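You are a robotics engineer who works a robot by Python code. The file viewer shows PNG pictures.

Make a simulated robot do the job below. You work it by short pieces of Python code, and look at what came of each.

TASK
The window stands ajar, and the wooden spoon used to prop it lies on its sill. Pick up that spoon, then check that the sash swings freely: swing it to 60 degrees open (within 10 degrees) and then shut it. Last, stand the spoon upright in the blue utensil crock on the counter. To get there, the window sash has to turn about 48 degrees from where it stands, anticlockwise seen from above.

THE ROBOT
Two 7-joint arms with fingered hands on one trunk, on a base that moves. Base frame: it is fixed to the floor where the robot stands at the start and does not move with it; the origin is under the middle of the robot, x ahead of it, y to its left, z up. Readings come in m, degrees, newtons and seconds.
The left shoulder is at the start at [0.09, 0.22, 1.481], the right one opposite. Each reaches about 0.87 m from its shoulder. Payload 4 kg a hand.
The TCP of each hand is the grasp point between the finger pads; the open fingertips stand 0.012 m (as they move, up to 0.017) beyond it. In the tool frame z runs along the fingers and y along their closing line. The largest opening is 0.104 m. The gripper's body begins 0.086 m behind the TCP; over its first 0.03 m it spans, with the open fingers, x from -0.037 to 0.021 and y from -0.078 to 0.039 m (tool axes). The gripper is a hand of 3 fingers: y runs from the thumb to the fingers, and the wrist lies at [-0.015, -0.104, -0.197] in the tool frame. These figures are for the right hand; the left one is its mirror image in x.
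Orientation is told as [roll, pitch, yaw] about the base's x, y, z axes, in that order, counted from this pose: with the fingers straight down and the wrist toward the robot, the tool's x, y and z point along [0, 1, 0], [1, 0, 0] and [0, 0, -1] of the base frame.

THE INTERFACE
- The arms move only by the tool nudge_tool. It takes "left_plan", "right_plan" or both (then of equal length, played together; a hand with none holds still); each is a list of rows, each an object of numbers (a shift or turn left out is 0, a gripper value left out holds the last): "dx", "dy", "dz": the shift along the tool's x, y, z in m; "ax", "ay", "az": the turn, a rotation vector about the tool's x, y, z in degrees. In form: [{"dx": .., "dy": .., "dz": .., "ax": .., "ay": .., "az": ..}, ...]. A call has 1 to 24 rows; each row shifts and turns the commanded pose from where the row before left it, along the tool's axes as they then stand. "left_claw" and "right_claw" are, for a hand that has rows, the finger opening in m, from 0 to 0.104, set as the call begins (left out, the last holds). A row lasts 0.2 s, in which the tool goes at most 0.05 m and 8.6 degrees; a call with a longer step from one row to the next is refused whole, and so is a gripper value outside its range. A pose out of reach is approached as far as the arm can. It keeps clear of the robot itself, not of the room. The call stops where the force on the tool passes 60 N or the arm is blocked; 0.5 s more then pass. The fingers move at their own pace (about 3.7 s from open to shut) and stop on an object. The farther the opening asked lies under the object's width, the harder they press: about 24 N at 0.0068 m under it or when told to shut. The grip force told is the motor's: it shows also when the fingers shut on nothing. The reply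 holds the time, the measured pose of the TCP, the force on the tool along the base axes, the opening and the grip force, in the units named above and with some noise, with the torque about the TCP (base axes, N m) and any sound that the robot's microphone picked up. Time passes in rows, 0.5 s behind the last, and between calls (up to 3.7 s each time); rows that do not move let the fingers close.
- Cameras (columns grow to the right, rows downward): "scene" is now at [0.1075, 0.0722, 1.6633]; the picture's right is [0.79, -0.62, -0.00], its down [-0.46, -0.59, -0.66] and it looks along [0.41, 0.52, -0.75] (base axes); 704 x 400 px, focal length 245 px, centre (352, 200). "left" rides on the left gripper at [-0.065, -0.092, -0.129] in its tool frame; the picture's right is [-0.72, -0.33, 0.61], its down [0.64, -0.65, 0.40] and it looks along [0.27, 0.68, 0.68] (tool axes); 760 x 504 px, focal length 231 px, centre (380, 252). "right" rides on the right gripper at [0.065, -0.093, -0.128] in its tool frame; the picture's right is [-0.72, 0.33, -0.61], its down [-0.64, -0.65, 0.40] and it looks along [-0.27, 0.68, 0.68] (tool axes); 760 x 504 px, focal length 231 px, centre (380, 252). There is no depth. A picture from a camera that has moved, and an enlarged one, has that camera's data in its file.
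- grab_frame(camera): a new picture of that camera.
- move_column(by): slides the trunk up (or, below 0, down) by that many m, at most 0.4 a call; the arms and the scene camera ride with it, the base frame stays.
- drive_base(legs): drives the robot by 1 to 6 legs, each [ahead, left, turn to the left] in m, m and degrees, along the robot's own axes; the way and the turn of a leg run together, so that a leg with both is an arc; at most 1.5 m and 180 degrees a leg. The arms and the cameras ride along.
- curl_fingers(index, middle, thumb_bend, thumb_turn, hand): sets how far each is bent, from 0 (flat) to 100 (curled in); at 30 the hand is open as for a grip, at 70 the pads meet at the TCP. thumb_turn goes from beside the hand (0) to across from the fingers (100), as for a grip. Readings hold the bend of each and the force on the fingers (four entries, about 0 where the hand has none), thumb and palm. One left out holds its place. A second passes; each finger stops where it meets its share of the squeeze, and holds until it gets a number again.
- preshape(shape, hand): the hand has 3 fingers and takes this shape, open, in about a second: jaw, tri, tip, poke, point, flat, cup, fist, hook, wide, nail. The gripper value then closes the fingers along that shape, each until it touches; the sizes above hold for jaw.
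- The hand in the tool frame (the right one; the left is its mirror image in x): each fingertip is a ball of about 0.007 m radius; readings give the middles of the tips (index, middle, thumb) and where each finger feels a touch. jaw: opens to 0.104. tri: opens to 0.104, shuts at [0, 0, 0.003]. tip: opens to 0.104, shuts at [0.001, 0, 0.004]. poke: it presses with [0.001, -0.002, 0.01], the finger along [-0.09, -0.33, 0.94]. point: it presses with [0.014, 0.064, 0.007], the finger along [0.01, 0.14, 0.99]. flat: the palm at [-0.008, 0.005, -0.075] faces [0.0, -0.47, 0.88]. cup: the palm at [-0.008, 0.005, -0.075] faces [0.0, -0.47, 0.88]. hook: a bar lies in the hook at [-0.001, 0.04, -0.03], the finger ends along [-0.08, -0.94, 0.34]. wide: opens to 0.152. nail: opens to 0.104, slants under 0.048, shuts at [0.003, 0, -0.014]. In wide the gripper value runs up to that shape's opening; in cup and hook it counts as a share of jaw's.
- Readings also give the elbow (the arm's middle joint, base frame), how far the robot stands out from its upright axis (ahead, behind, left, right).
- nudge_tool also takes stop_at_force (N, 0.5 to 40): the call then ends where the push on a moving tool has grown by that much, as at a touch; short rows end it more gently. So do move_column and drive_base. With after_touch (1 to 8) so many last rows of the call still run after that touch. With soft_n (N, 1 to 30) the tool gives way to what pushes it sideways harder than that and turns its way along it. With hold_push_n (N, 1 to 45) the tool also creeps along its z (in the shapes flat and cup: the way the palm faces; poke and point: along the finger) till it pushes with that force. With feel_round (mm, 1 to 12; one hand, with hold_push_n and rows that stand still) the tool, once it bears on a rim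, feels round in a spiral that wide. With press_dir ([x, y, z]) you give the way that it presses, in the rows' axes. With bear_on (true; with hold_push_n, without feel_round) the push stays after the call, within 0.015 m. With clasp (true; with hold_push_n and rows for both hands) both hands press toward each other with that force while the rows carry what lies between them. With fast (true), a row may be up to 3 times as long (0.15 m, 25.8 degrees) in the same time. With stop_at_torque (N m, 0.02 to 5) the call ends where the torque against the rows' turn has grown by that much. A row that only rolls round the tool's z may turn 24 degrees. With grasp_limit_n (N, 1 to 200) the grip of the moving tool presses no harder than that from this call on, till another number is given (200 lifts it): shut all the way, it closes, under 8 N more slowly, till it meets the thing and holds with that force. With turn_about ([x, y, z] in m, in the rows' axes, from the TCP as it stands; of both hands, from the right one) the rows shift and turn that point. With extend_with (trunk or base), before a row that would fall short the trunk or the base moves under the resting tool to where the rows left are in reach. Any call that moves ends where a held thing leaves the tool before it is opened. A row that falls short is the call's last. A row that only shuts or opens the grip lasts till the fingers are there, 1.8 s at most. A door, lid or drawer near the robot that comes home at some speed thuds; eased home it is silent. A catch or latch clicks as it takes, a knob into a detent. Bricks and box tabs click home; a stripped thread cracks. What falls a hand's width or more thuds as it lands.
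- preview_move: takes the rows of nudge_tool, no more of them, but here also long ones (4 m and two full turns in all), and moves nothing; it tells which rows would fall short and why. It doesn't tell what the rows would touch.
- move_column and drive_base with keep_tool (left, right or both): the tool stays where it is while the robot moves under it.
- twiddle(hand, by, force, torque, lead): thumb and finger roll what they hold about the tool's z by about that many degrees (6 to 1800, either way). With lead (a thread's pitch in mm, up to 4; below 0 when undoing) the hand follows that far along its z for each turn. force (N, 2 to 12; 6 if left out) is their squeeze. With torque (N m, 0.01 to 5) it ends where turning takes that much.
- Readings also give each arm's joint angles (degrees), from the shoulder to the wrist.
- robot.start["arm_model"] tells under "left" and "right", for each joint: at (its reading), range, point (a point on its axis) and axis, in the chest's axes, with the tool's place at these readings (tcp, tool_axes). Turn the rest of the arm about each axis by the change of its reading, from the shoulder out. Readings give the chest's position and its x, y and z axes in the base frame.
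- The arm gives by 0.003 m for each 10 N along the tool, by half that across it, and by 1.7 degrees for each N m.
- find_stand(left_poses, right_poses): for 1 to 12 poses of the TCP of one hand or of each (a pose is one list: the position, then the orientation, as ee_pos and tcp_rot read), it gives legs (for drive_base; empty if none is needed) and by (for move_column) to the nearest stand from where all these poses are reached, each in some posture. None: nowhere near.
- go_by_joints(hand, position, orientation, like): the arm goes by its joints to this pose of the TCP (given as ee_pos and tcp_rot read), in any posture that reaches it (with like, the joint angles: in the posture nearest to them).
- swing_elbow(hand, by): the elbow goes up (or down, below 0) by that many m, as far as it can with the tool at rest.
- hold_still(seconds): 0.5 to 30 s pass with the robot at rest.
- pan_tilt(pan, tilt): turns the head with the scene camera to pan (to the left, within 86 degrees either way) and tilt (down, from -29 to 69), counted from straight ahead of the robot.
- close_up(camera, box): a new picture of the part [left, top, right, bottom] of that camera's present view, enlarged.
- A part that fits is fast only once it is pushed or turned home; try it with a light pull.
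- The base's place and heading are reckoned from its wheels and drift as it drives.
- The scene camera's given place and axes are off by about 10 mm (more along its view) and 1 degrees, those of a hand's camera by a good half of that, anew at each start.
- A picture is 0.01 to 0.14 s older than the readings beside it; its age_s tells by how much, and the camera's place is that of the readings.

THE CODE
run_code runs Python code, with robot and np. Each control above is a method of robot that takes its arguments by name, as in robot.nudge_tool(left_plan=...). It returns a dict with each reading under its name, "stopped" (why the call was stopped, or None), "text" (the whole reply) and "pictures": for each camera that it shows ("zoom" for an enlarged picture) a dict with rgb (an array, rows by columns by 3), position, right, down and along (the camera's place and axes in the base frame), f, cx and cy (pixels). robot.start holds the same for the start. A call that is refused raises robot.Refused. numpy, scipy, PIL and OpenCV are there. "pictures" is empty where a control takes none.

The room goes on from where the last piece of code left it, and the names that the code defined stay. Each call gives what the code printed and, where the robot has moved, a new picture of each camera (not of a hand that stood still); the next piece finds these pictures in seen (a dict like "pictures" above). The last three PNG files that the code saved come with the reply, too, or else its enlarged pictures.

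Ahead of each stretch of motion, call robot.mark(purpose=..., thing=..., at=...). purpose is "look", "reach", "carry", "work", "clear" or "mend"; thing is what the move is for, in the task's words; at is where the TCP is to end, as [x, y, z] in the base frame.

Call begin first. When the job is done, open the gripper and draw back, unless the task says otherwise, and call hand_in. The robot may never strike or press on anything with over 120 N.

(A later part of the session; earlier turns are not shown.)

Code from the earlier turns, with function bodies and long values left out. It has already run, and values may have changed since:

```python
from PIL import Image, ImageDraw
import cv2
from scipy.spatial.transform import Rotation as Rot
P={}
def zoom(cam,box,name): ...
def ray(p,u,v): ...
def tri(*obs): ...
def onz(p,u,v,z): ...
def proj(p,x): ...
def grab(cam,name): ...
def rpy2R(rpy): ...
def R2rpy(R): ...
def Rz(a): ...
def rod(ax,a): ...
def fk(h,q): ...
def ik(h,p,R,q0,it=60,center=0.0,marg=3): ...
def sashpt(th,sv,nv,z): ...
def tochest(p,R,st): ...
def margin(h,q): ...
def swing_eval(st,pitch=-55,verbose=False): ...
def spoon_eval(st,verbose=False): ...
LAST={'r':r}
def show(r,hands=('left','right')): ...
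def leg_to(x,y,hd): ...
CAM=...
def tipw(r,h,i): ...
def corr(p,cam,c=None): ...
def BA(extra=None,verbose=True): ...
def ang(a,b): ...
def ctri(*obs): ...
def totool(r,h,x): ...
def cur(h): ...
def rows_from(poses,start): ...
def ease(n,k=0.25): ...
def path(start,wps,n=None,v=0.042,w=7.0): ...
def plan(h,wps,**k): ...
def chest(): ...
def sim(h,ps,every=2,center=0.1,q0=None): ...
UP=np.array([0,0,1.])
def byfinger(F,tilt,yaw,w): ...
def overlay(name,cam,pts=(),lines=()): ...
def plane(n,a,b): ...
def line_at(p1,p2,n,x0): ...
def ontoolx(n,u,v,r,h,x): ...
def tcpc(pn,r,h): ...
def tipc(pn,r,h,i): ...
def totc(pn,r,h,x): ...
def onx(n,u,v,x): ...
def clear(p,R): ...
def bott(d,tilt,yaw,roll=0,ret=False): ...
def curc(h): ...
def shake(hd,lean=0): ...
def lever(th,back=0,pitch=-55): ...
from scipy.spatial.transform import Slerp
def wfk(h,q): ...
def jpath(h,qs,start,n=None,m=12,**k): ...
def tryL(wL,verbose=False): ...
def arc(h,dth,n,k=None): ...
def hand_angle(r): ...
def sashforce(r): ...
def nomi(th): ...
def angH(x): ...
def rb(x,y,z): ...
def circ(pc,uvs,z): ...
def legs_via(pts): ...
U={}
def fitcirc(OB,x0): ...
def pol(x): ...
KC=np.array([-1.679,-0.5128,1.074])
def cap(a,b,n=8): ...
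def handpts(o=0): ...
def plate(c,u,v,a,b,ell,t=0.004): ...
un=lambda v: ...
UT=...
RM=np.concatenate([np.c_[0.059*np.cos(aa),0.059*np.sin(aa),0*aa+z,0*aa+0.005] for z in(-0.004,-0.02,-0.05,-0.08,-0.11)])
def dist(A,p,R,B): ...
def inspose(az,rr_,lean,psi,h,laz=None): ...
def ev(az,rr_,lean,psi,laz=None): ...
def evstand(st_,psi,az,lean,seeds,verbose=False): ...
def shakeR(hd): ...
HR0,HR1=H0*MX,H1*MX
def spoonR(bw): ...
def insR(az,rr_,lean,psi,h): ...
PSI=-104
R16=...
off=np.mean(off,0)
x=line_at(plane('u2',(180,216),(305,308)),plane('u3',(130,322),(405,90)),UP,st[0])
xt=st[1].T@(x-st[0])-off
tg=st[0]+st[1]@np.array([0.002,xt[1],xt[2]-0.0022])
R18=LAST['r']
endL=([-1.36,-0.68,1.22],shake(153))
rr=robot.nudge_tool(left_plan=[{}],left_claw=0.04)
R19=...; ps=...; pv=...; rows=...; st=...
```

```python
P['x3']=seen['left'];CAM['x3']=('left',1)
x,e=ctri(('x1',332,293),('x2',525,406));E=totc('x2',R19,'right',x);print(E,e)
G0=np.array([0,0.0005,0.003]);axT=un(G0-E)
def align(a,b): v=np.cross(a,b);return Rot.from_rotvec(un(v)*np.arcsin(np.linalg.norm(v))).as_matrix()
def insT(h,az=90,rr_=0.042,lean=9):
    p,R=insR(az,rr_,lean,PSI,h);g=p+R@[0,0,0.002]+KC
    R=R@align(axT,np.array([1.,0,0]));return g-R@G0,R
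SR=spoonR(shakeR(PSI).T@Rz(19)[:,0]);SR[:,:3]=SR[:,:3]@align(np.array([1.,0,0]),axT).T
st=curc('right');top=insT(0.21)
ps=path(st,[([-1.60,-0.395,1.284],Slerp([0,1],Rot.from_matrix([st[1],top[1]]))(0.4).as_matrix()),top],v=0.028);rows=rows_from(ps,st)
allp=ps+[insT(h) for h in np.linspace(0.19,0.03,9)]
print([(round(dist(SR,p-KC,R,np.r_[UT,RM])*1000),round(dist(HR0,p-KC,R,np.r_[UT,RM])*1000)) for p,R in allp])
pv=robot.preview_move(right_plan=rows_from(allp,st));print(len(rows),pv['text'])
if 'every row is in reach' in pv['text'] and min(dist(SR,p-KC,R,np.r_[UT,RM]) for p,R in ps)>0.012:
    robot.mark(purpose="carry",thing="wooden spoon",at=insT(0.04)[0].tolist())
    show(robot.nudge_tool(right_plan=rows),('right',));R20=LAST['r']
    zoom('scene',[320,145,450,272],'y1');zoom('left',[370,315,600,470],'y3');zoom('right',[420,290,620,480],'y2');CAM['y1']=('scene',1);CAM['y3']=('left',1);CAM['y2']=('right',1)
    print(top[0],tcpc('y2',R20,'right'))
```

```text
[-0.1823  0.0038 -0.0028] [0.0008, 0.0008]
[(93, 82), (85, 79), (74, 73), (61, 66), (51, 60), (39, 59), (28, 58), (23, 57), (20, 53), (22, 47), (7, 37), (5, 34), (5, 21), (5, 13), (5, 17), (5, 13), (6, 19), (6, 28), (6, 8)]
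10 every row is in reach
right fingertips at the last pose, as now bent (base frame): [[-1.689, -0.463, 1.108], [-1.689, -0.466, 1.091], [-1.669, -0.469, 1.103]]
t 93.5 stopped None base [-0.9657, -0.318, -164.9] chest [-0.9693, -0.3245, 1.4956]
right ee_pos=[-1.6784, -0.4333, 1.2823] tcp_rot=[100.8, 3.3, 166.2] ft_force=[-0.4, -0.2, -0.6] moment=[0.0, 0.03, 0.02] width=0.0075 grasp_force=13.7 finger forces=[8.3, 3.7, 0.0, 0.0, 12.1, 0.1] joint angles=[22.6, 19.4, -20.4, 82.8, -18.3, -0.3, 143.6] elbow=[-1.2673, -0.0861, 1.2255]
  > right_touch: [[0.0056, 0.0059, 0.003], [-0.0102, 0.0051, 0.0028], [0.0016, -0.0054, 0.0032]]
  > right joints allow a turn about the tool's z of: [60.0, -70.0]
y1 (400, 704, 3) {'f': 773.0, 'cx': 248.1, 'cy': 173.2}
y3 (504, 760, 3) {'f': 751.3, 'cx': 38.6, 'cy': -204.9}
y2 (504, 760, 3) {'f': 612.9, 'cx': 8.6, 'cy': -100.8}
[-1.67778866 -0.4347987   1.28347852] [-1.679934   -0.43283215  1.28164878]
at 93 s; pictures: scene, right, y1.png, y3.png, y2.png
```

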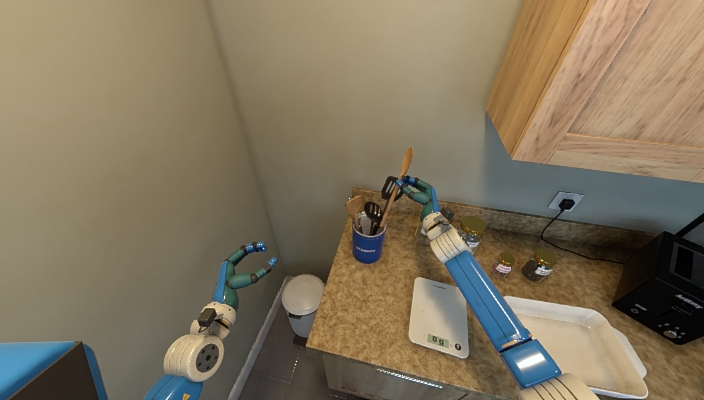

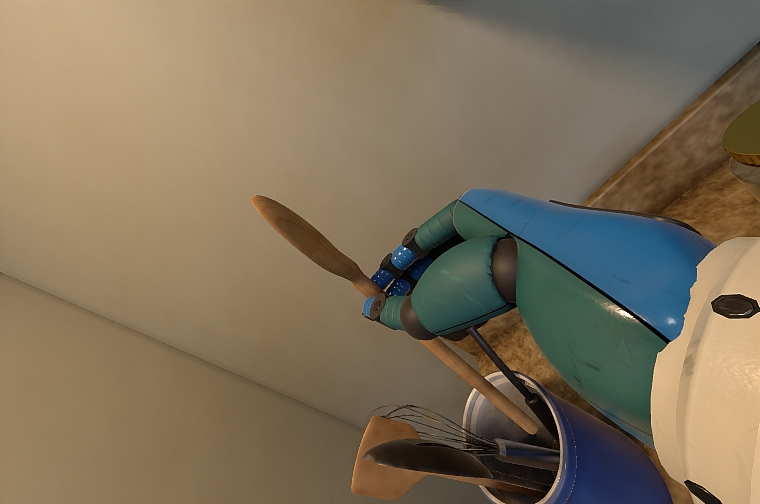

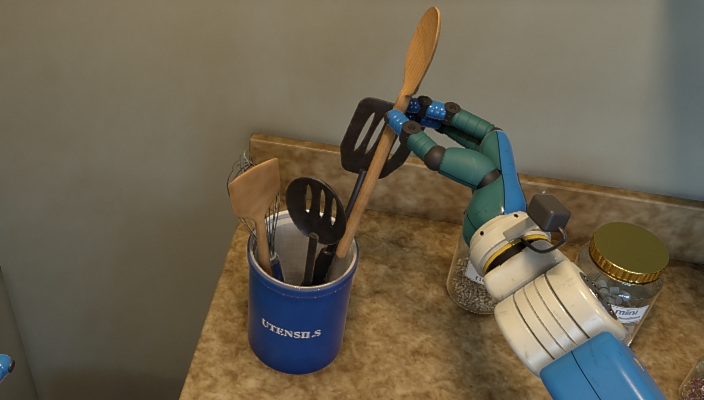

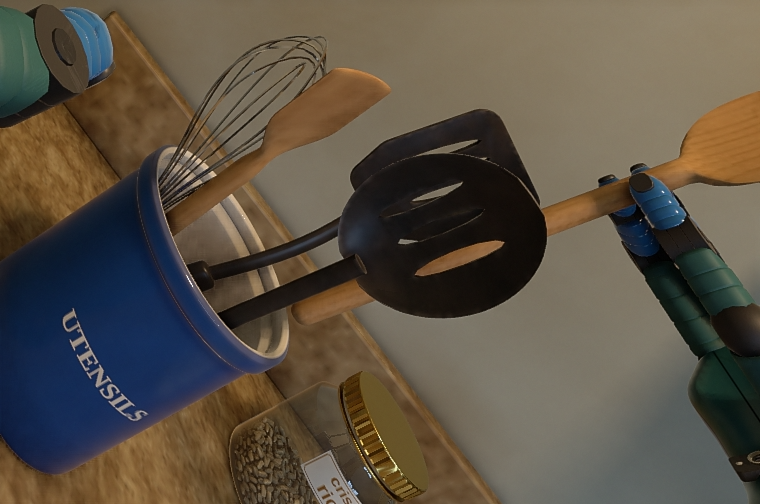

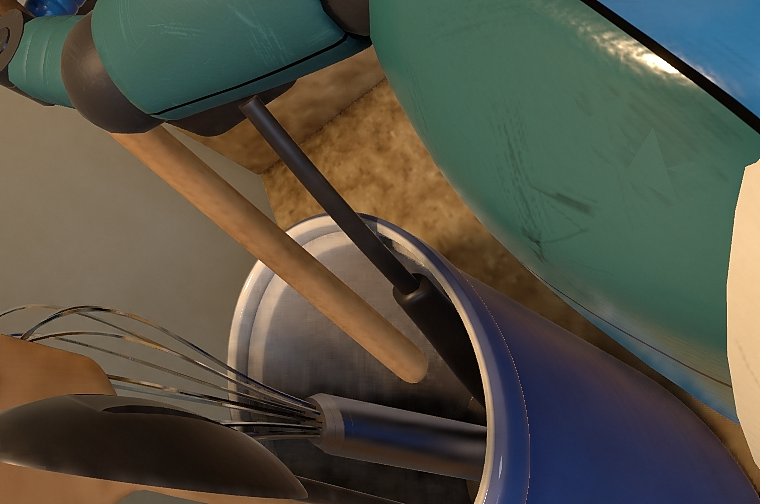

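```python
x,e=ctri(('y1',341,253),('y2',411,366),('y3',303,313));print('end',pol(x),e);E=totc('y2',R20,'right',x);print(E)
zoom('scene',[348,200,396,242],'y4');zoom('right',[455,360,595,504],'y5');CAM['y4']=('scene',1);CAM['y5']=('right',1)
print('whisk ferrule',pol(ctri(('y2',320,420),('t1',296,222))[0]))
print('turner grip',pol(ctri(('y2',412,288),('y3',207,274),('t1',362,218))[0]))
for n,pa,pb in(('whisk',plane('y2',(335,424),(483,452)),plane('t1',(296,224),(301,254))),('turner',plane('y2',(418,297),(472,375)),plane('t1',(360,222),(348,255)))):
    for h in(-0.02,-0.08,-0.14):print(n,pol(line_at(pa,pb,UP,KC+h*UP)))
```

```text
end r 0.049 az   73 h 0.025  xy [0.014 0.046] [0.0002, 0.001, 0.0008]
[-0.1861 -0.0124 -0.006 ]
y4 (400, 704, 3) {'f': 2337.5, 'cx': 161.5, 'cy': 0.0}
y5 (504, 760, 3) {'f': 808.7, 'cx': -127.5, 'cy': -378.0}
whisk ferrule r 0.030 az  -83 h -0.019  xy [ 0.004 -0.03 ]
turner grip r 0.045 az  151 h -0.037  xy [-0.04   0.022]
whisk r 0.030 az  -82 h -0.020  xy [ 0.004 -0.03 ]
whisk r 0.025 az -101 h -0.080  xy [-0.005 -0.024]
whisk r 0.023 az -126 h -0.140  xy [-0.014 -0.019]
turner r 0.052 az  152 h -0.020  xy [-0.046  0.025]
turner r 0.017 az   74 h -0.080  xy [0.005 0.017]
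turner r 0.057 az    9 h -0.140  xy [0.056 0.009]
at 93 s; pictures: y4.png, y5.png
```

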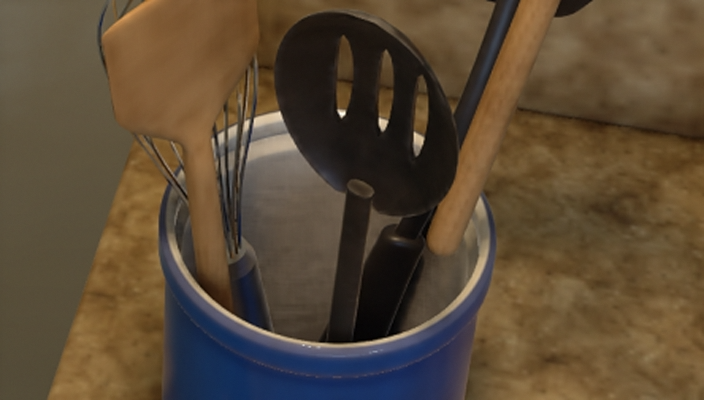

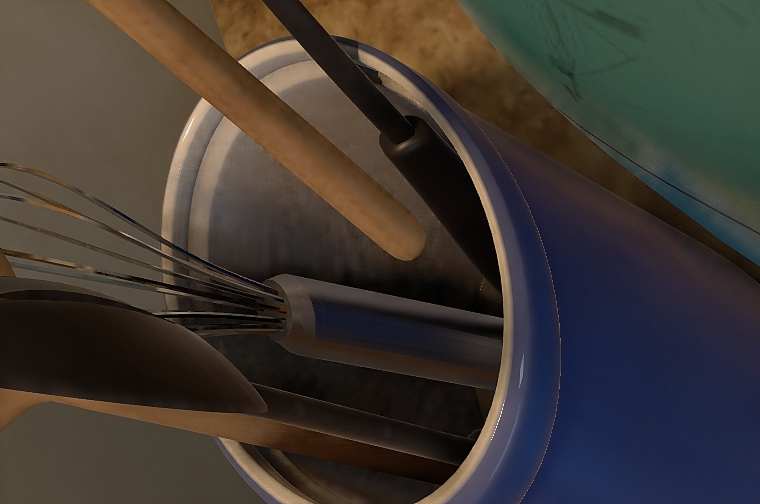

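```python
p5=plane('y5',(406,137),(490,250));p4=plane('y4',(402,238),(372,335));p3=plane('y3',(250,263),(200,275));p2=plane('t2',(410,323),(360,349))
for n,pa,pb in(('5-3',p5,p3),('4-3',p4,p3),('5-4',p5,p4),('5-2',p5,p2)):
    for h in(-0.02,-0.08,-0.14):print(n,pol(line_at(pa,pb,UP,KC+h*UP)))
print(ctri(('y5',404,134),('y4',402,234),('y3',208,274)))
for n in('y4','y5'):
    im=(np.clip(P[n]['rgb']/255.,0,1)**0.45*255).astype(np.uint8);Image.fromarray(im).save(n+'g.png')
```

```text
5-3 r 0.047 az  146 h -0.020  xy [-0.039  0.026]
5-3 r 0.031 az  168 h -0.080  xy [-0.031  0.007]
5-3 r 0.025 az -150 h -0.140  xy [-0.022 -0.013]
4-3 r 0.041 az  145 h -0.020  xy [-0.034  0.024]
4-3 r 0.053 az  163 h -0.080  xy [-0.051  0.015]
4-3 r 0.069 az  174 h -0.140  xy [-0.068  0.007]
5-4 r 0.054 az  155 h -0.020  xy [-0.049  0.023]
5-4 r 0.019 az   82 h -0.080  xy [0.003 0.019]
5-4 r 0.056 az   16 h -0.140  xy [0.054 0.015]
5-2 r 0.039 az  122 h -0.020  xy [-0.021  0.033]
5-2 r 0.032 az  168 h -0.080  xy [-0.031  0.007]
5-2 r 0.047 az -154 h -0.140  xy [-0.042 -0.02 ]
(array([-1.7185, -0.4915,  1.0381]), [0.0013, 0.0002, 0.0015])
at 93 s; pictures: y4g.png, y5g.png
```

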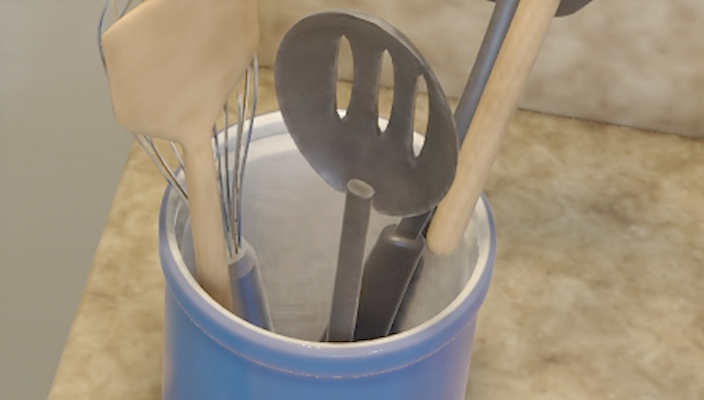

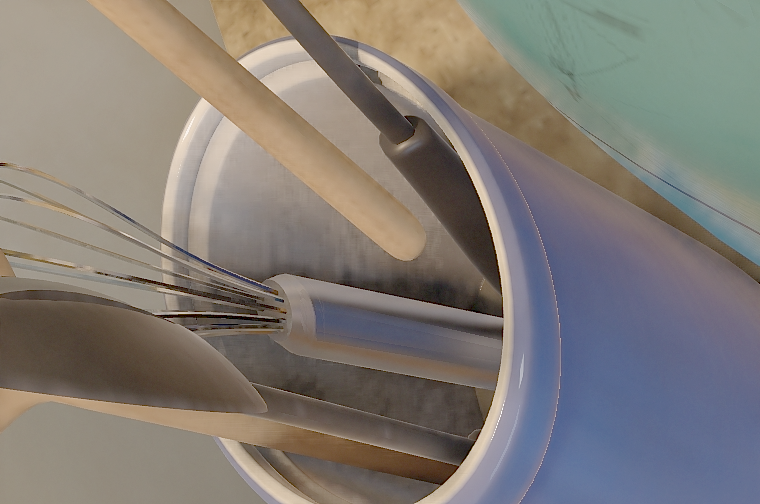

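```python
Em=np.array([-0.186,-0.006,-0.005]);axT=un(G0-Em)
def insG(gxy,fxy,h):
    d=np.array(gxy)-fxy;ax=un([d[0],d[1],np.sqrt(0.186**2-d@d)])
    R=shakeR(PSI);R=align(R@axT,ax)@R;return KC+[gxy[0],gxy[1],h]-R@G0,R
st=curc('right')
wps=[insG((0,0.069),(0,0.034),0.197),insG((0,0.059),(-0.001,0.028),0.125),insG((0,0.051),(-0.002,0.022),0.055)]
ps=path(st,wps,v=0.013,w=2);rows=rows_from(ps,st)
SR=spoonR(shakeR(PSI).T@Rz(19)[:,0]);SR[:,:3]=SR[:,:3]@align(np.array([1.,0,0]),axT).T
print([(round(dist(SR,p-KC,R,np.r_[UT,RM])*1000),round(dist(HR0,p-KC,R,np.r_[UT,RM])*1000)) for p,R in ps])
pv=robot.preview_move(right_plan=rows_from(ps+[insG((0,0.052),(-0.002,0.021),0.03)],st));print(len(rows),pv['text'])
if 'every row is in reach' in pv['text']:
    robot.mark(purpose="carry",thing="wooden spoon",at=insG((0,0.052),(-0.002,0.021),0.04)[0].tolist())
    show(robot.nudge_tool(right_plan=rows),('right',));R21=LAST['r']
    zoom('scene',[325,170,445,272],'A1');zoom('left',[350,315,580,470],'A3');CAM['A1']=('scene',1);CAM['A3']=('left',1)
    print(ps[-1][0],curc('right')[0])
```

```text
[(20, 44), (19, 42), (19, 37), (17, 33), (16, 30), (14, 20), (12, 14), (10, 10), (8, 13), (8, 15), (7, 11), (6, 14), (6, 21), (6, 29), (5, 29)]
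15 every row is in reach
right fingertips at the last pose, as now bent (base frame): [[-1.686, -0.46, 1.108], [-1.687, -0.462, 1.093], [-1.667, -0.465, 1.104]]
t 97.5 stopped None base [-0.9657, -0.318, -164.9] chest [-0.9697, -0.3249, 1.4967]
right ee_pos=[-1.6758, -0.4612, 1.1274] tcp_rot=[101.4, -0.1, 165.4] ft_force=[-0.4, 0.7, 0.7] moment=[0.02, 0.0, 0.02] width=0.0086 grasp_force=14.4 finger forces=[8.3, 4.0, 0.1, 0.0, 12.3, 0.1] joint angles=[28.9, -0.6, 0.1, 39.2, -24.2, 35.6, 120.6] elbow=[-1.2686, -0.193, 1.2295]
  > right_touch: [[0.0047, 0.0063, 0.0032], [-0.009, 0.0069, 0.0034], [0.0006, -0.0051, 0.0037]]
  > right joints allow a turn about the tool's z of: [50.0, -10.0]
A1 (400, 704, 3) {'f': 962.5, 'cx': 222.6, 'cy': 117.6}
A3 (504, 760, 3) {'f': 751.3, 'cx': 103.6, 'cy': -204.9}
[-1.67778713 -0.45907438  1.12840845] [-1.67642855 -0.45999658  1.12804489]
at 97 s; pictures: scene, right, A1.png, A3.png
```

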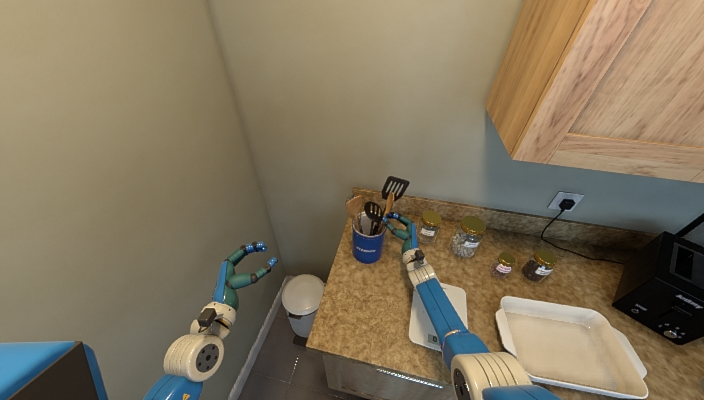

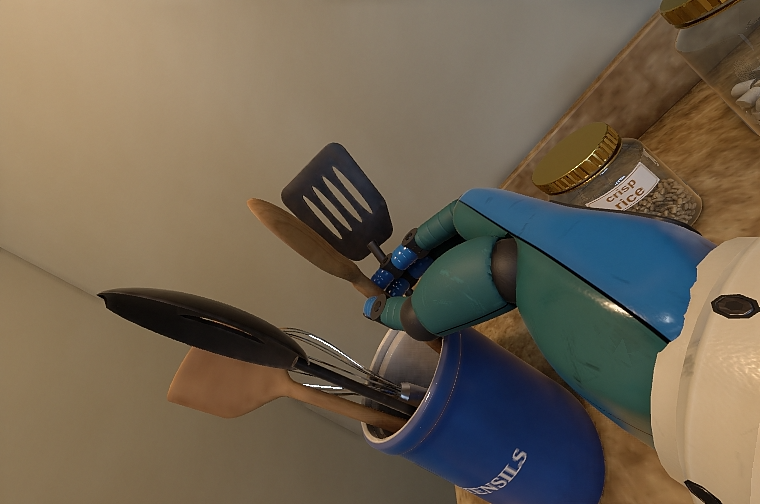

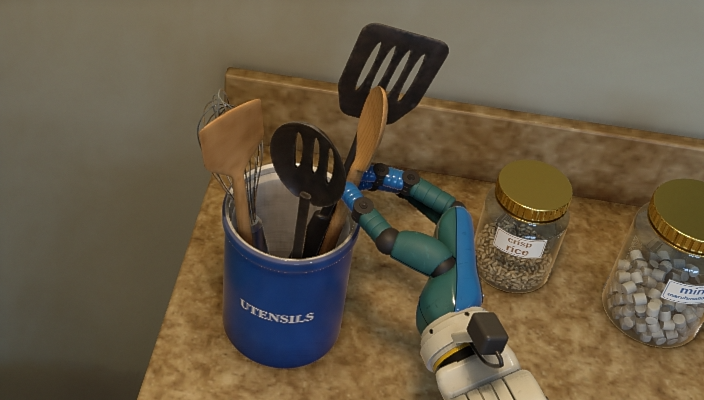

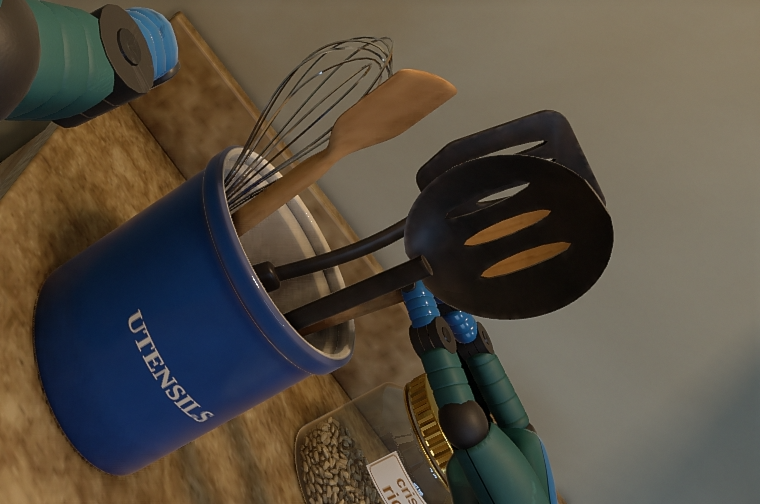

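```python
st=curc('right');d=st[1].T@un([0,-0.03,-1])
rows=[dict(zip(('dx','dy','dz'),map(float,0.002*d)))]*12
rr=robot.nudge_tool(right_plan=rows,stop_at_force=2.5);show(rr,('right',));R22=rr
zoom('scene',[345,185,425,255],'B1');zoom('left',[400,340,560,460],'B3');CAM['B1']=('scene',1);CAM['B3']=('left',1)
st=curc('right');print(pol(st[0]),'foot',pol(st[0]+st[1]@Em))
```

```text
t 99.9 stopped stopped in row 10 (right hand): the force on the tool changed by as much as was asked; the commanded pose now lies on the row's line, as far along as the tool got base [-0.9656, -0.318, -164.9] chest [-0.9698, -0.3248, 1.4967]
right ee_pos=[-1.6774, -0.4615, 1.1139] tcp_rot=[101.4, -0.1, 165.4] ft_force=[0.6, -0.1, 0.2] moment=[0.0, 0.0, 0.04] width=0.0086 grasp_force=14.6 finger forces=[8.4, 3.8, 0.0, 0.0, 12.3, 0.0] joint angles=[32.0, -0.8, 1.9, 31.3, -22.9, 40.3, 117.9] elbow=[-1.2767, -0.2002, 1.2372]
  > right_touch: [[0.0058, 0.0062, 0.0031], [-0.0105, 0.0067, 0.0029], [0.0003, -0.0051, 0.0032]]
  > right joints allow a turn about the tool's z of: [50.0, 0.0]
  > stopped in row 10 (right hand): the force on the tool changed by as much as was asked; the commanded pose now lies on the row's line, as far along as the tool got
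B1 (400, 704, 3) {'f': 1402.5, 'cx': 163.4, 'cy': 85.7}
B3 (504, 760, 3) {'f': 970.5, 'cx': -40.0, 'cy': -369.6}
r 0.054 az   88 h 0.042  xy [0.002 0.054] foot r 0.021 az   91 h -0.141  xy [-0.     0.021]
at 100 s; pictures: scene, right, B1.png, B3.png
```

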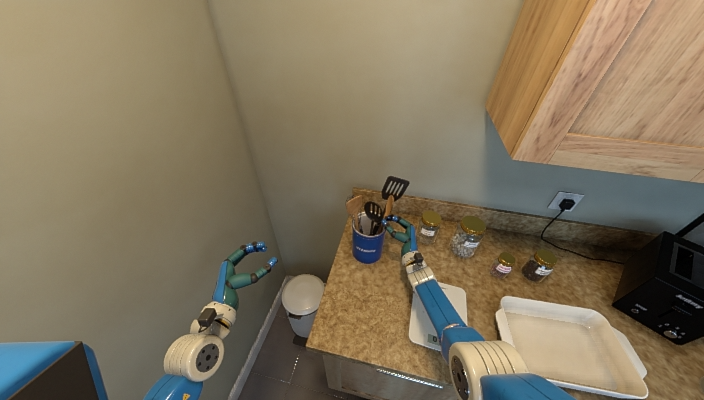

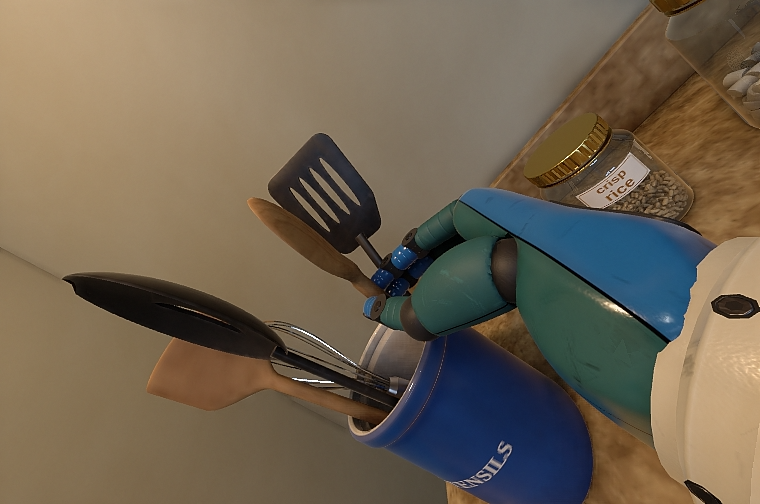

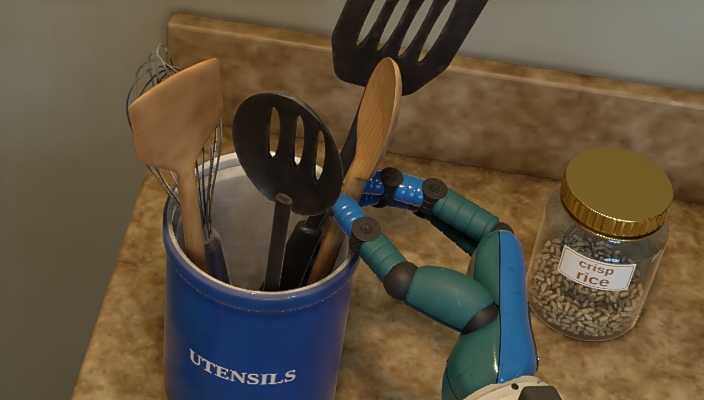

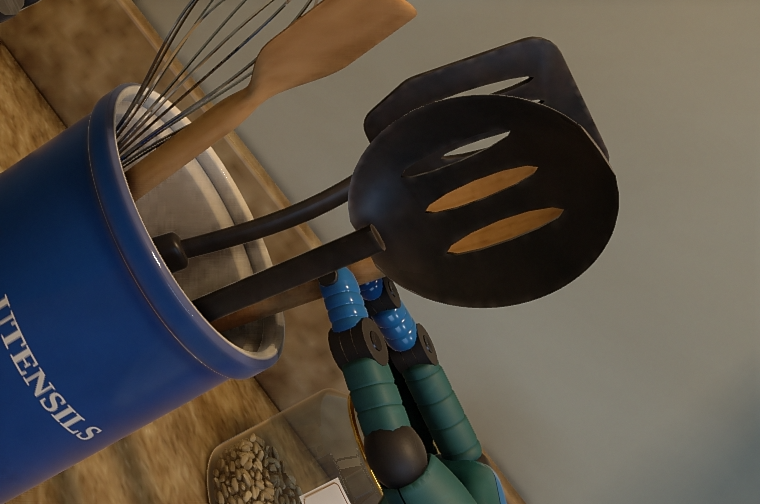

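```python
endR=([-1.50,-0.28,1.20],shakeR(-118))
robot.mark(purpose="clear",thing="wooden spoon",at=endR[0])
rr=robot.nudge_tool(right_plan=[{}],right_claw=0.032);show(rr,('right',));R23=rr
zoom('scene',[345,185,425,255],'C1');zoom('left',[400,340,560,460],'C3');zoom('right',[220,170,500,400],'C2');CAM['C1']=('scene',1);CAM['C3']=('left',1);CAM['C2']=('right',1)
```

```text
t 101.1 stopped None base [-0.9657, -0.318, -164.9] chest [-0.9695, -0.3249, 1.4968]
right ee_pos=[-1.6764, -0.4607, 1.1139] tcp_rot=[101.4, -0.1, 165.4] ft_force=[-0.1, -0.1, 0.3] moment=[0.03, 0.0, 0.0] width=0.0334 grasp_force=0.0 finger forces=[0.0, 0.0, 0.0, 0.0, 0.0, 0.0] joint angles=[32.0, -0.9, 2.0, 31.1, -22.8, 40.4, 117.7] elbow=[-1.2767, -0.2002, 1.2372]
  > right joints allow a turn about the tool's z of: [50.0, 0.0]
C1 (400, 704, 3) {'f': 1402.5, 'cx': 163.4, 'cy': 85.7}
C3 (504, 760, 3) {'f': 970.5, 'cx': -40.0, 'cy': -369.6}
C2 (504, 760, 3) {'f': 506.3, 'cx': 423.8, 'cy': 179.7}
at 101 s; pictures: scene, right, C1.png, C3.png, C2.png
```

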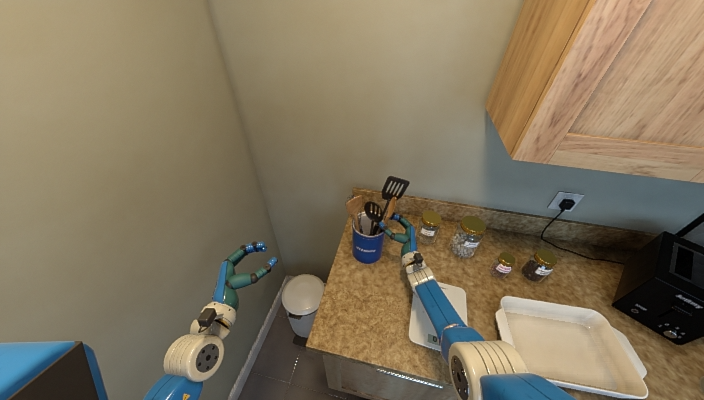

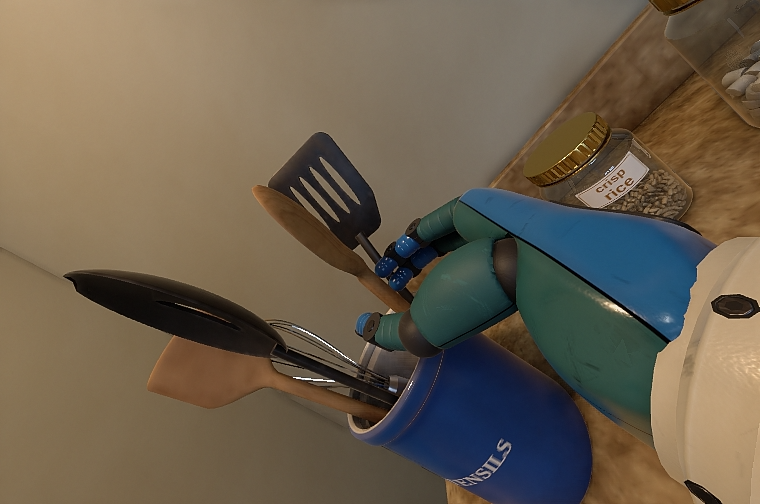

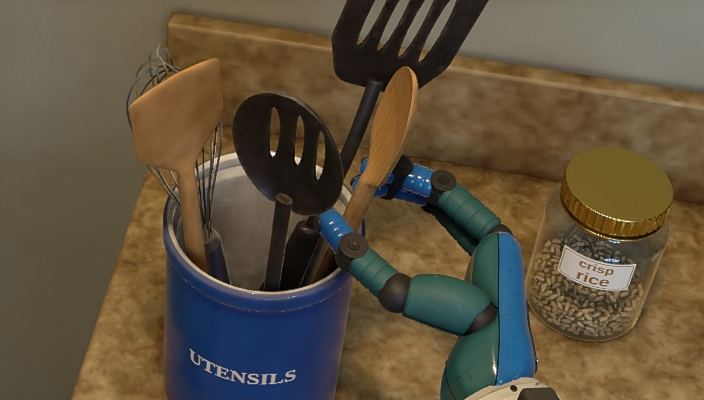

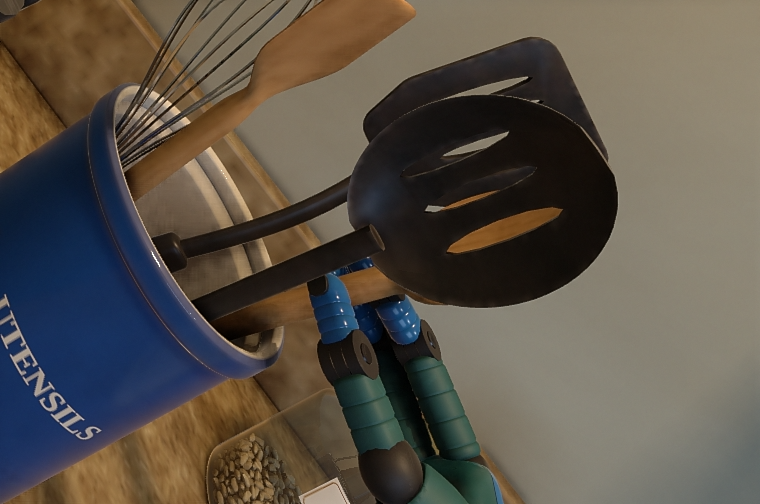

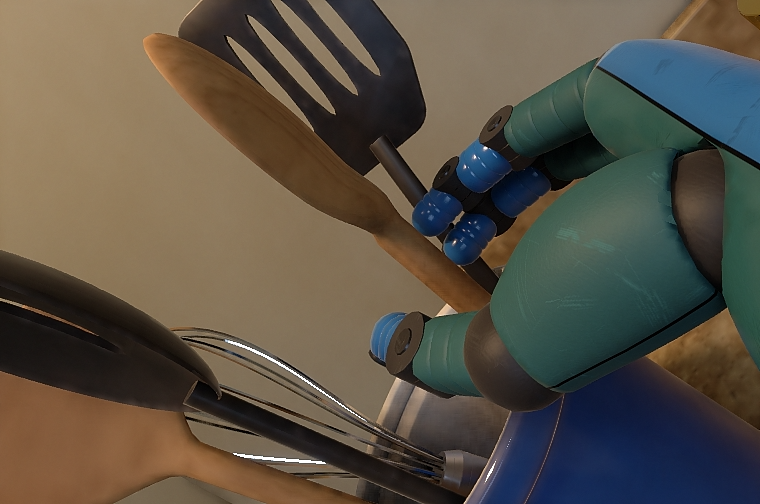

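```python
st=cur('right');b=-st[1][:,2].copy();b[2]=0;b=un(b)
rows,ps=plan('right',[(st[0]+0.03*b,st[1]),(st[0]+0.07*b,st[1]),([-1.53,-0.29,1.17],shakeR(-116))],v=0.028)
pv=robot.preview_move(right_plan=rows);print(len(rows),pv['text'])
if 'every row is in reach' in pv['text']:
    robot.mark(purpose="clear",thing="wooden spoon",at=ps[-1][0].tolist())
    show(robot.nudge_tool(right_plan=rows))
    zoom('scene',[335,170,435,270],'D1');zoom('left',[350,315,580,470],'D3');CAM['D1']=('scene',1);CAM['D3']=('left',1)
```

```text
11 every row is in reach
right fingertips at the last pose, as now bent (base frame): [[-1.552, -0.284, 1.176], [-1.552, -0.284, 1.159], [-1.509, -0.303, 1.17]]
t 104.6 stopped None base [-0.9656, -0.318, -164.9] chest [-0.9684, -0.3222, 1.496]
left ee_pos=[-1.3608, -0.6785, 1.2177] tcp_rot=[-90.1, -0.4, -116.8] ft_force=[-0.7, 0.7, 0.2] moment=[-0.02, -0.02, 0.03] width=0.0408 grasp_force=0.1 finger forces=[0.0, 0.0, 0.0, 0.0, 0.0, 0.0] joint angles=[-28.4, 17.1, -3.6, 122.3, -139.0, 2.7, -115.8] elbow=[-0.8235, -0.6074, 1.2166]
right ee_pos=[-1.5301, -0.2886, 1.1686] tcp_rot=[90.1, -0.4, 154.2] ft_force=[0.1, -0.4, 1.8] moment=[0.0, -0.01, -0.02] width=0.0334 grasp_force=0.0 finger forces=[0.0, 0.0, 0.0, 0.0, 0.0, 0.0] joint angles=[-15.1, 17.0, -10.9, 106.3, -26.1, 2.5, 129.8] elbow=[-1.0578, -0.0237, 1.1941]
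  > right joints allow a turn about the tool's z of: [200.0, -360.0]
D1 (400, 704, 3) {'f': 981.7, 'cx': 220.0, 'cy': 120.0}
D3 (504, 760, 3) {'f': 751.3, 'cx': 103.6, 'cy': -204.9}
at 105 s; pictures: scene, right, D1.png, D3.png
```

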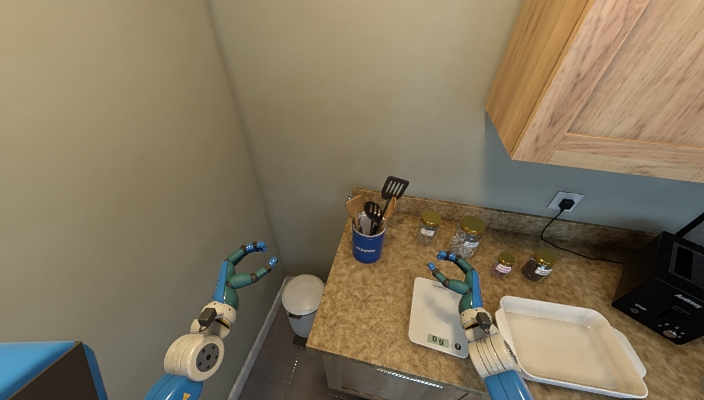

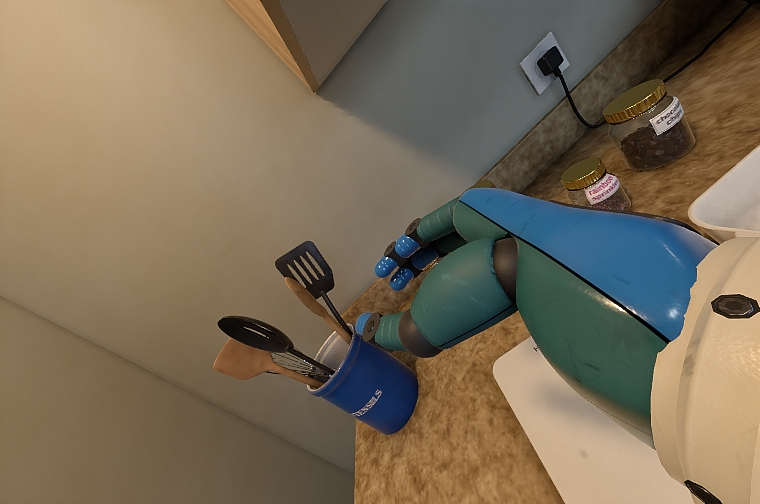

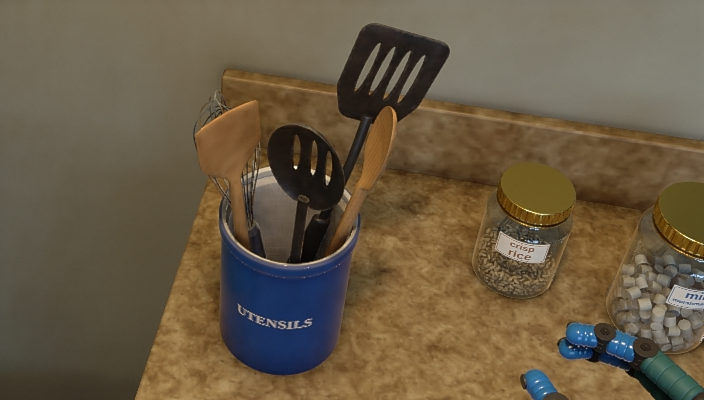

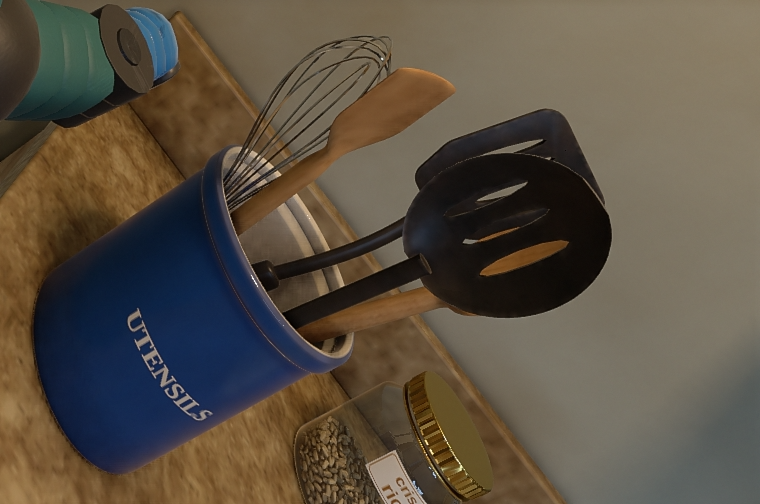

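```python
zoom('right',[200,230,430,440],'D2');CAM['D2']=('right',1)
show(robot.hold_still(seconds=3),())
zoom('scene',[335,170,435,270],'E1');zoom('right',[200,230,430,440],'E2');CAM['E1']=('scene',1);CAM['E2']=('right',1)
P['D0']=seen['right'];CAM['D0']=('right',1)
t,e=ctri(('D1',389,107),('D0',287,279));print('top',pol(t),e)
lo=line_at(plane('D1',(363,189),(333,248)),plane('D0',(326,315),(350,342)),UP,KC);print('at rim',pol(lo))
d=un(t-lo);print('lean',np.degrees(np.arccos(d[2])),'foot',pol(t-0.30*d))
print('turner neck',ctri(('D1',367,118),('D0',323,294)),U['tn'],'jar',ctri(('D1',537,188),('D3',448,437)))
for a,b in(('D1','E1'),('D2','E2')):
    df=np.abs(cv2.GaussianBlur(P[a]['rgb'].astype(float),(7,7),0)-cv2.GaussianBlur(P[b]['rgb'].astype(float),(7,7),0));print(a,df.max().round(1))
```

```text
D2 (504, 760, 3) {'f': 554.5, 'cx': 536.0, 'cy': 52.8}
t 107.6 stopped None base [-0.9657, -0.318, -164.9] chest [-0.9682, -0.3223, 1.496]
E1 (400, 704, 3) {'f': 981.7, 'cx': 220.0, 'cy': 120.0}
E2 (504, 760, 3) {'f': 554.5, 'cx': 536.0, 'cy': 52.8}
top r 0.070 az   92 h 0.144  xy [-0.003  0.07 ] [0.0006, 0.0006]
at rim r 0.049 az   84 h 0.000  xy [0.005 0.049]
lean 8.989321577354255 foot r 0.029 az   64 h -0.153  xy [0.013 0.026]
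turner neck (array([-1.7403, -0.4677,  1.1496]), [0.0016, 0.0016]) [-1.7428 -0.4677  1.1479] jar (array([-1.8479, -0.306 ,  1.0205]), [0.0033, 0.0033])
D1 18.6
D2 34.5
at 108 s; pictures: scene, D2.png, E1.png, E2.png
```

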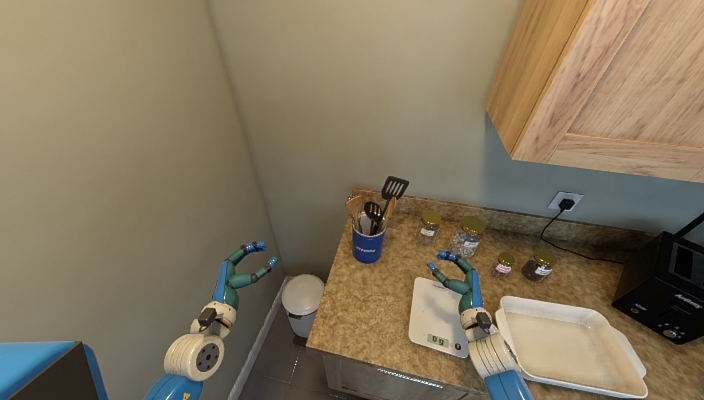

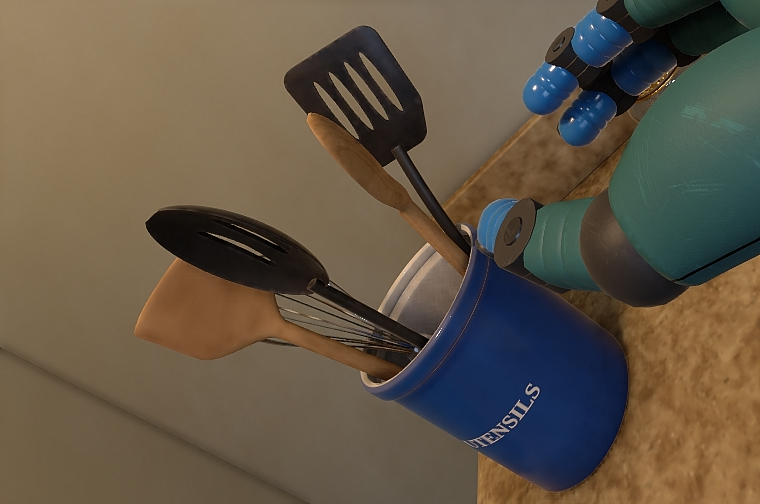

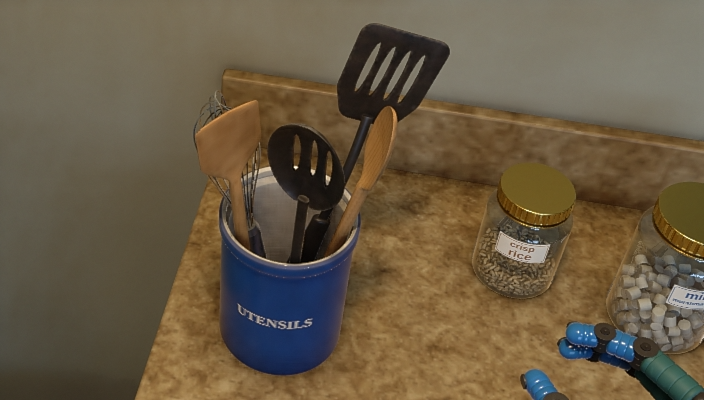

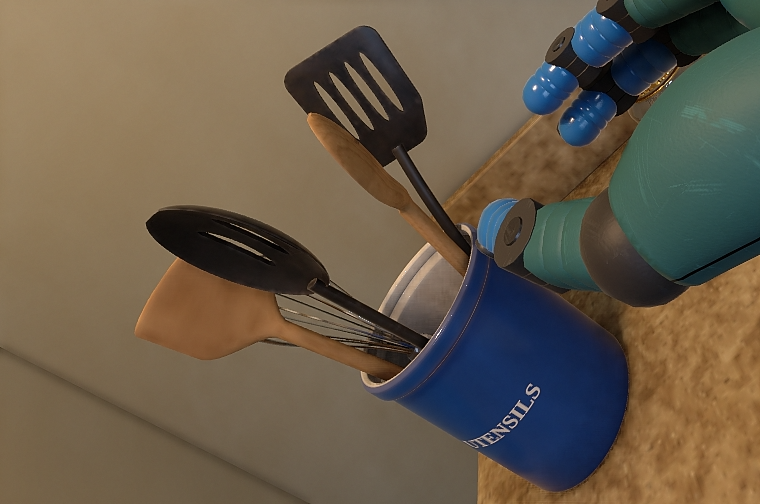

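Request:
hand_in()

```text
Handed in.
```

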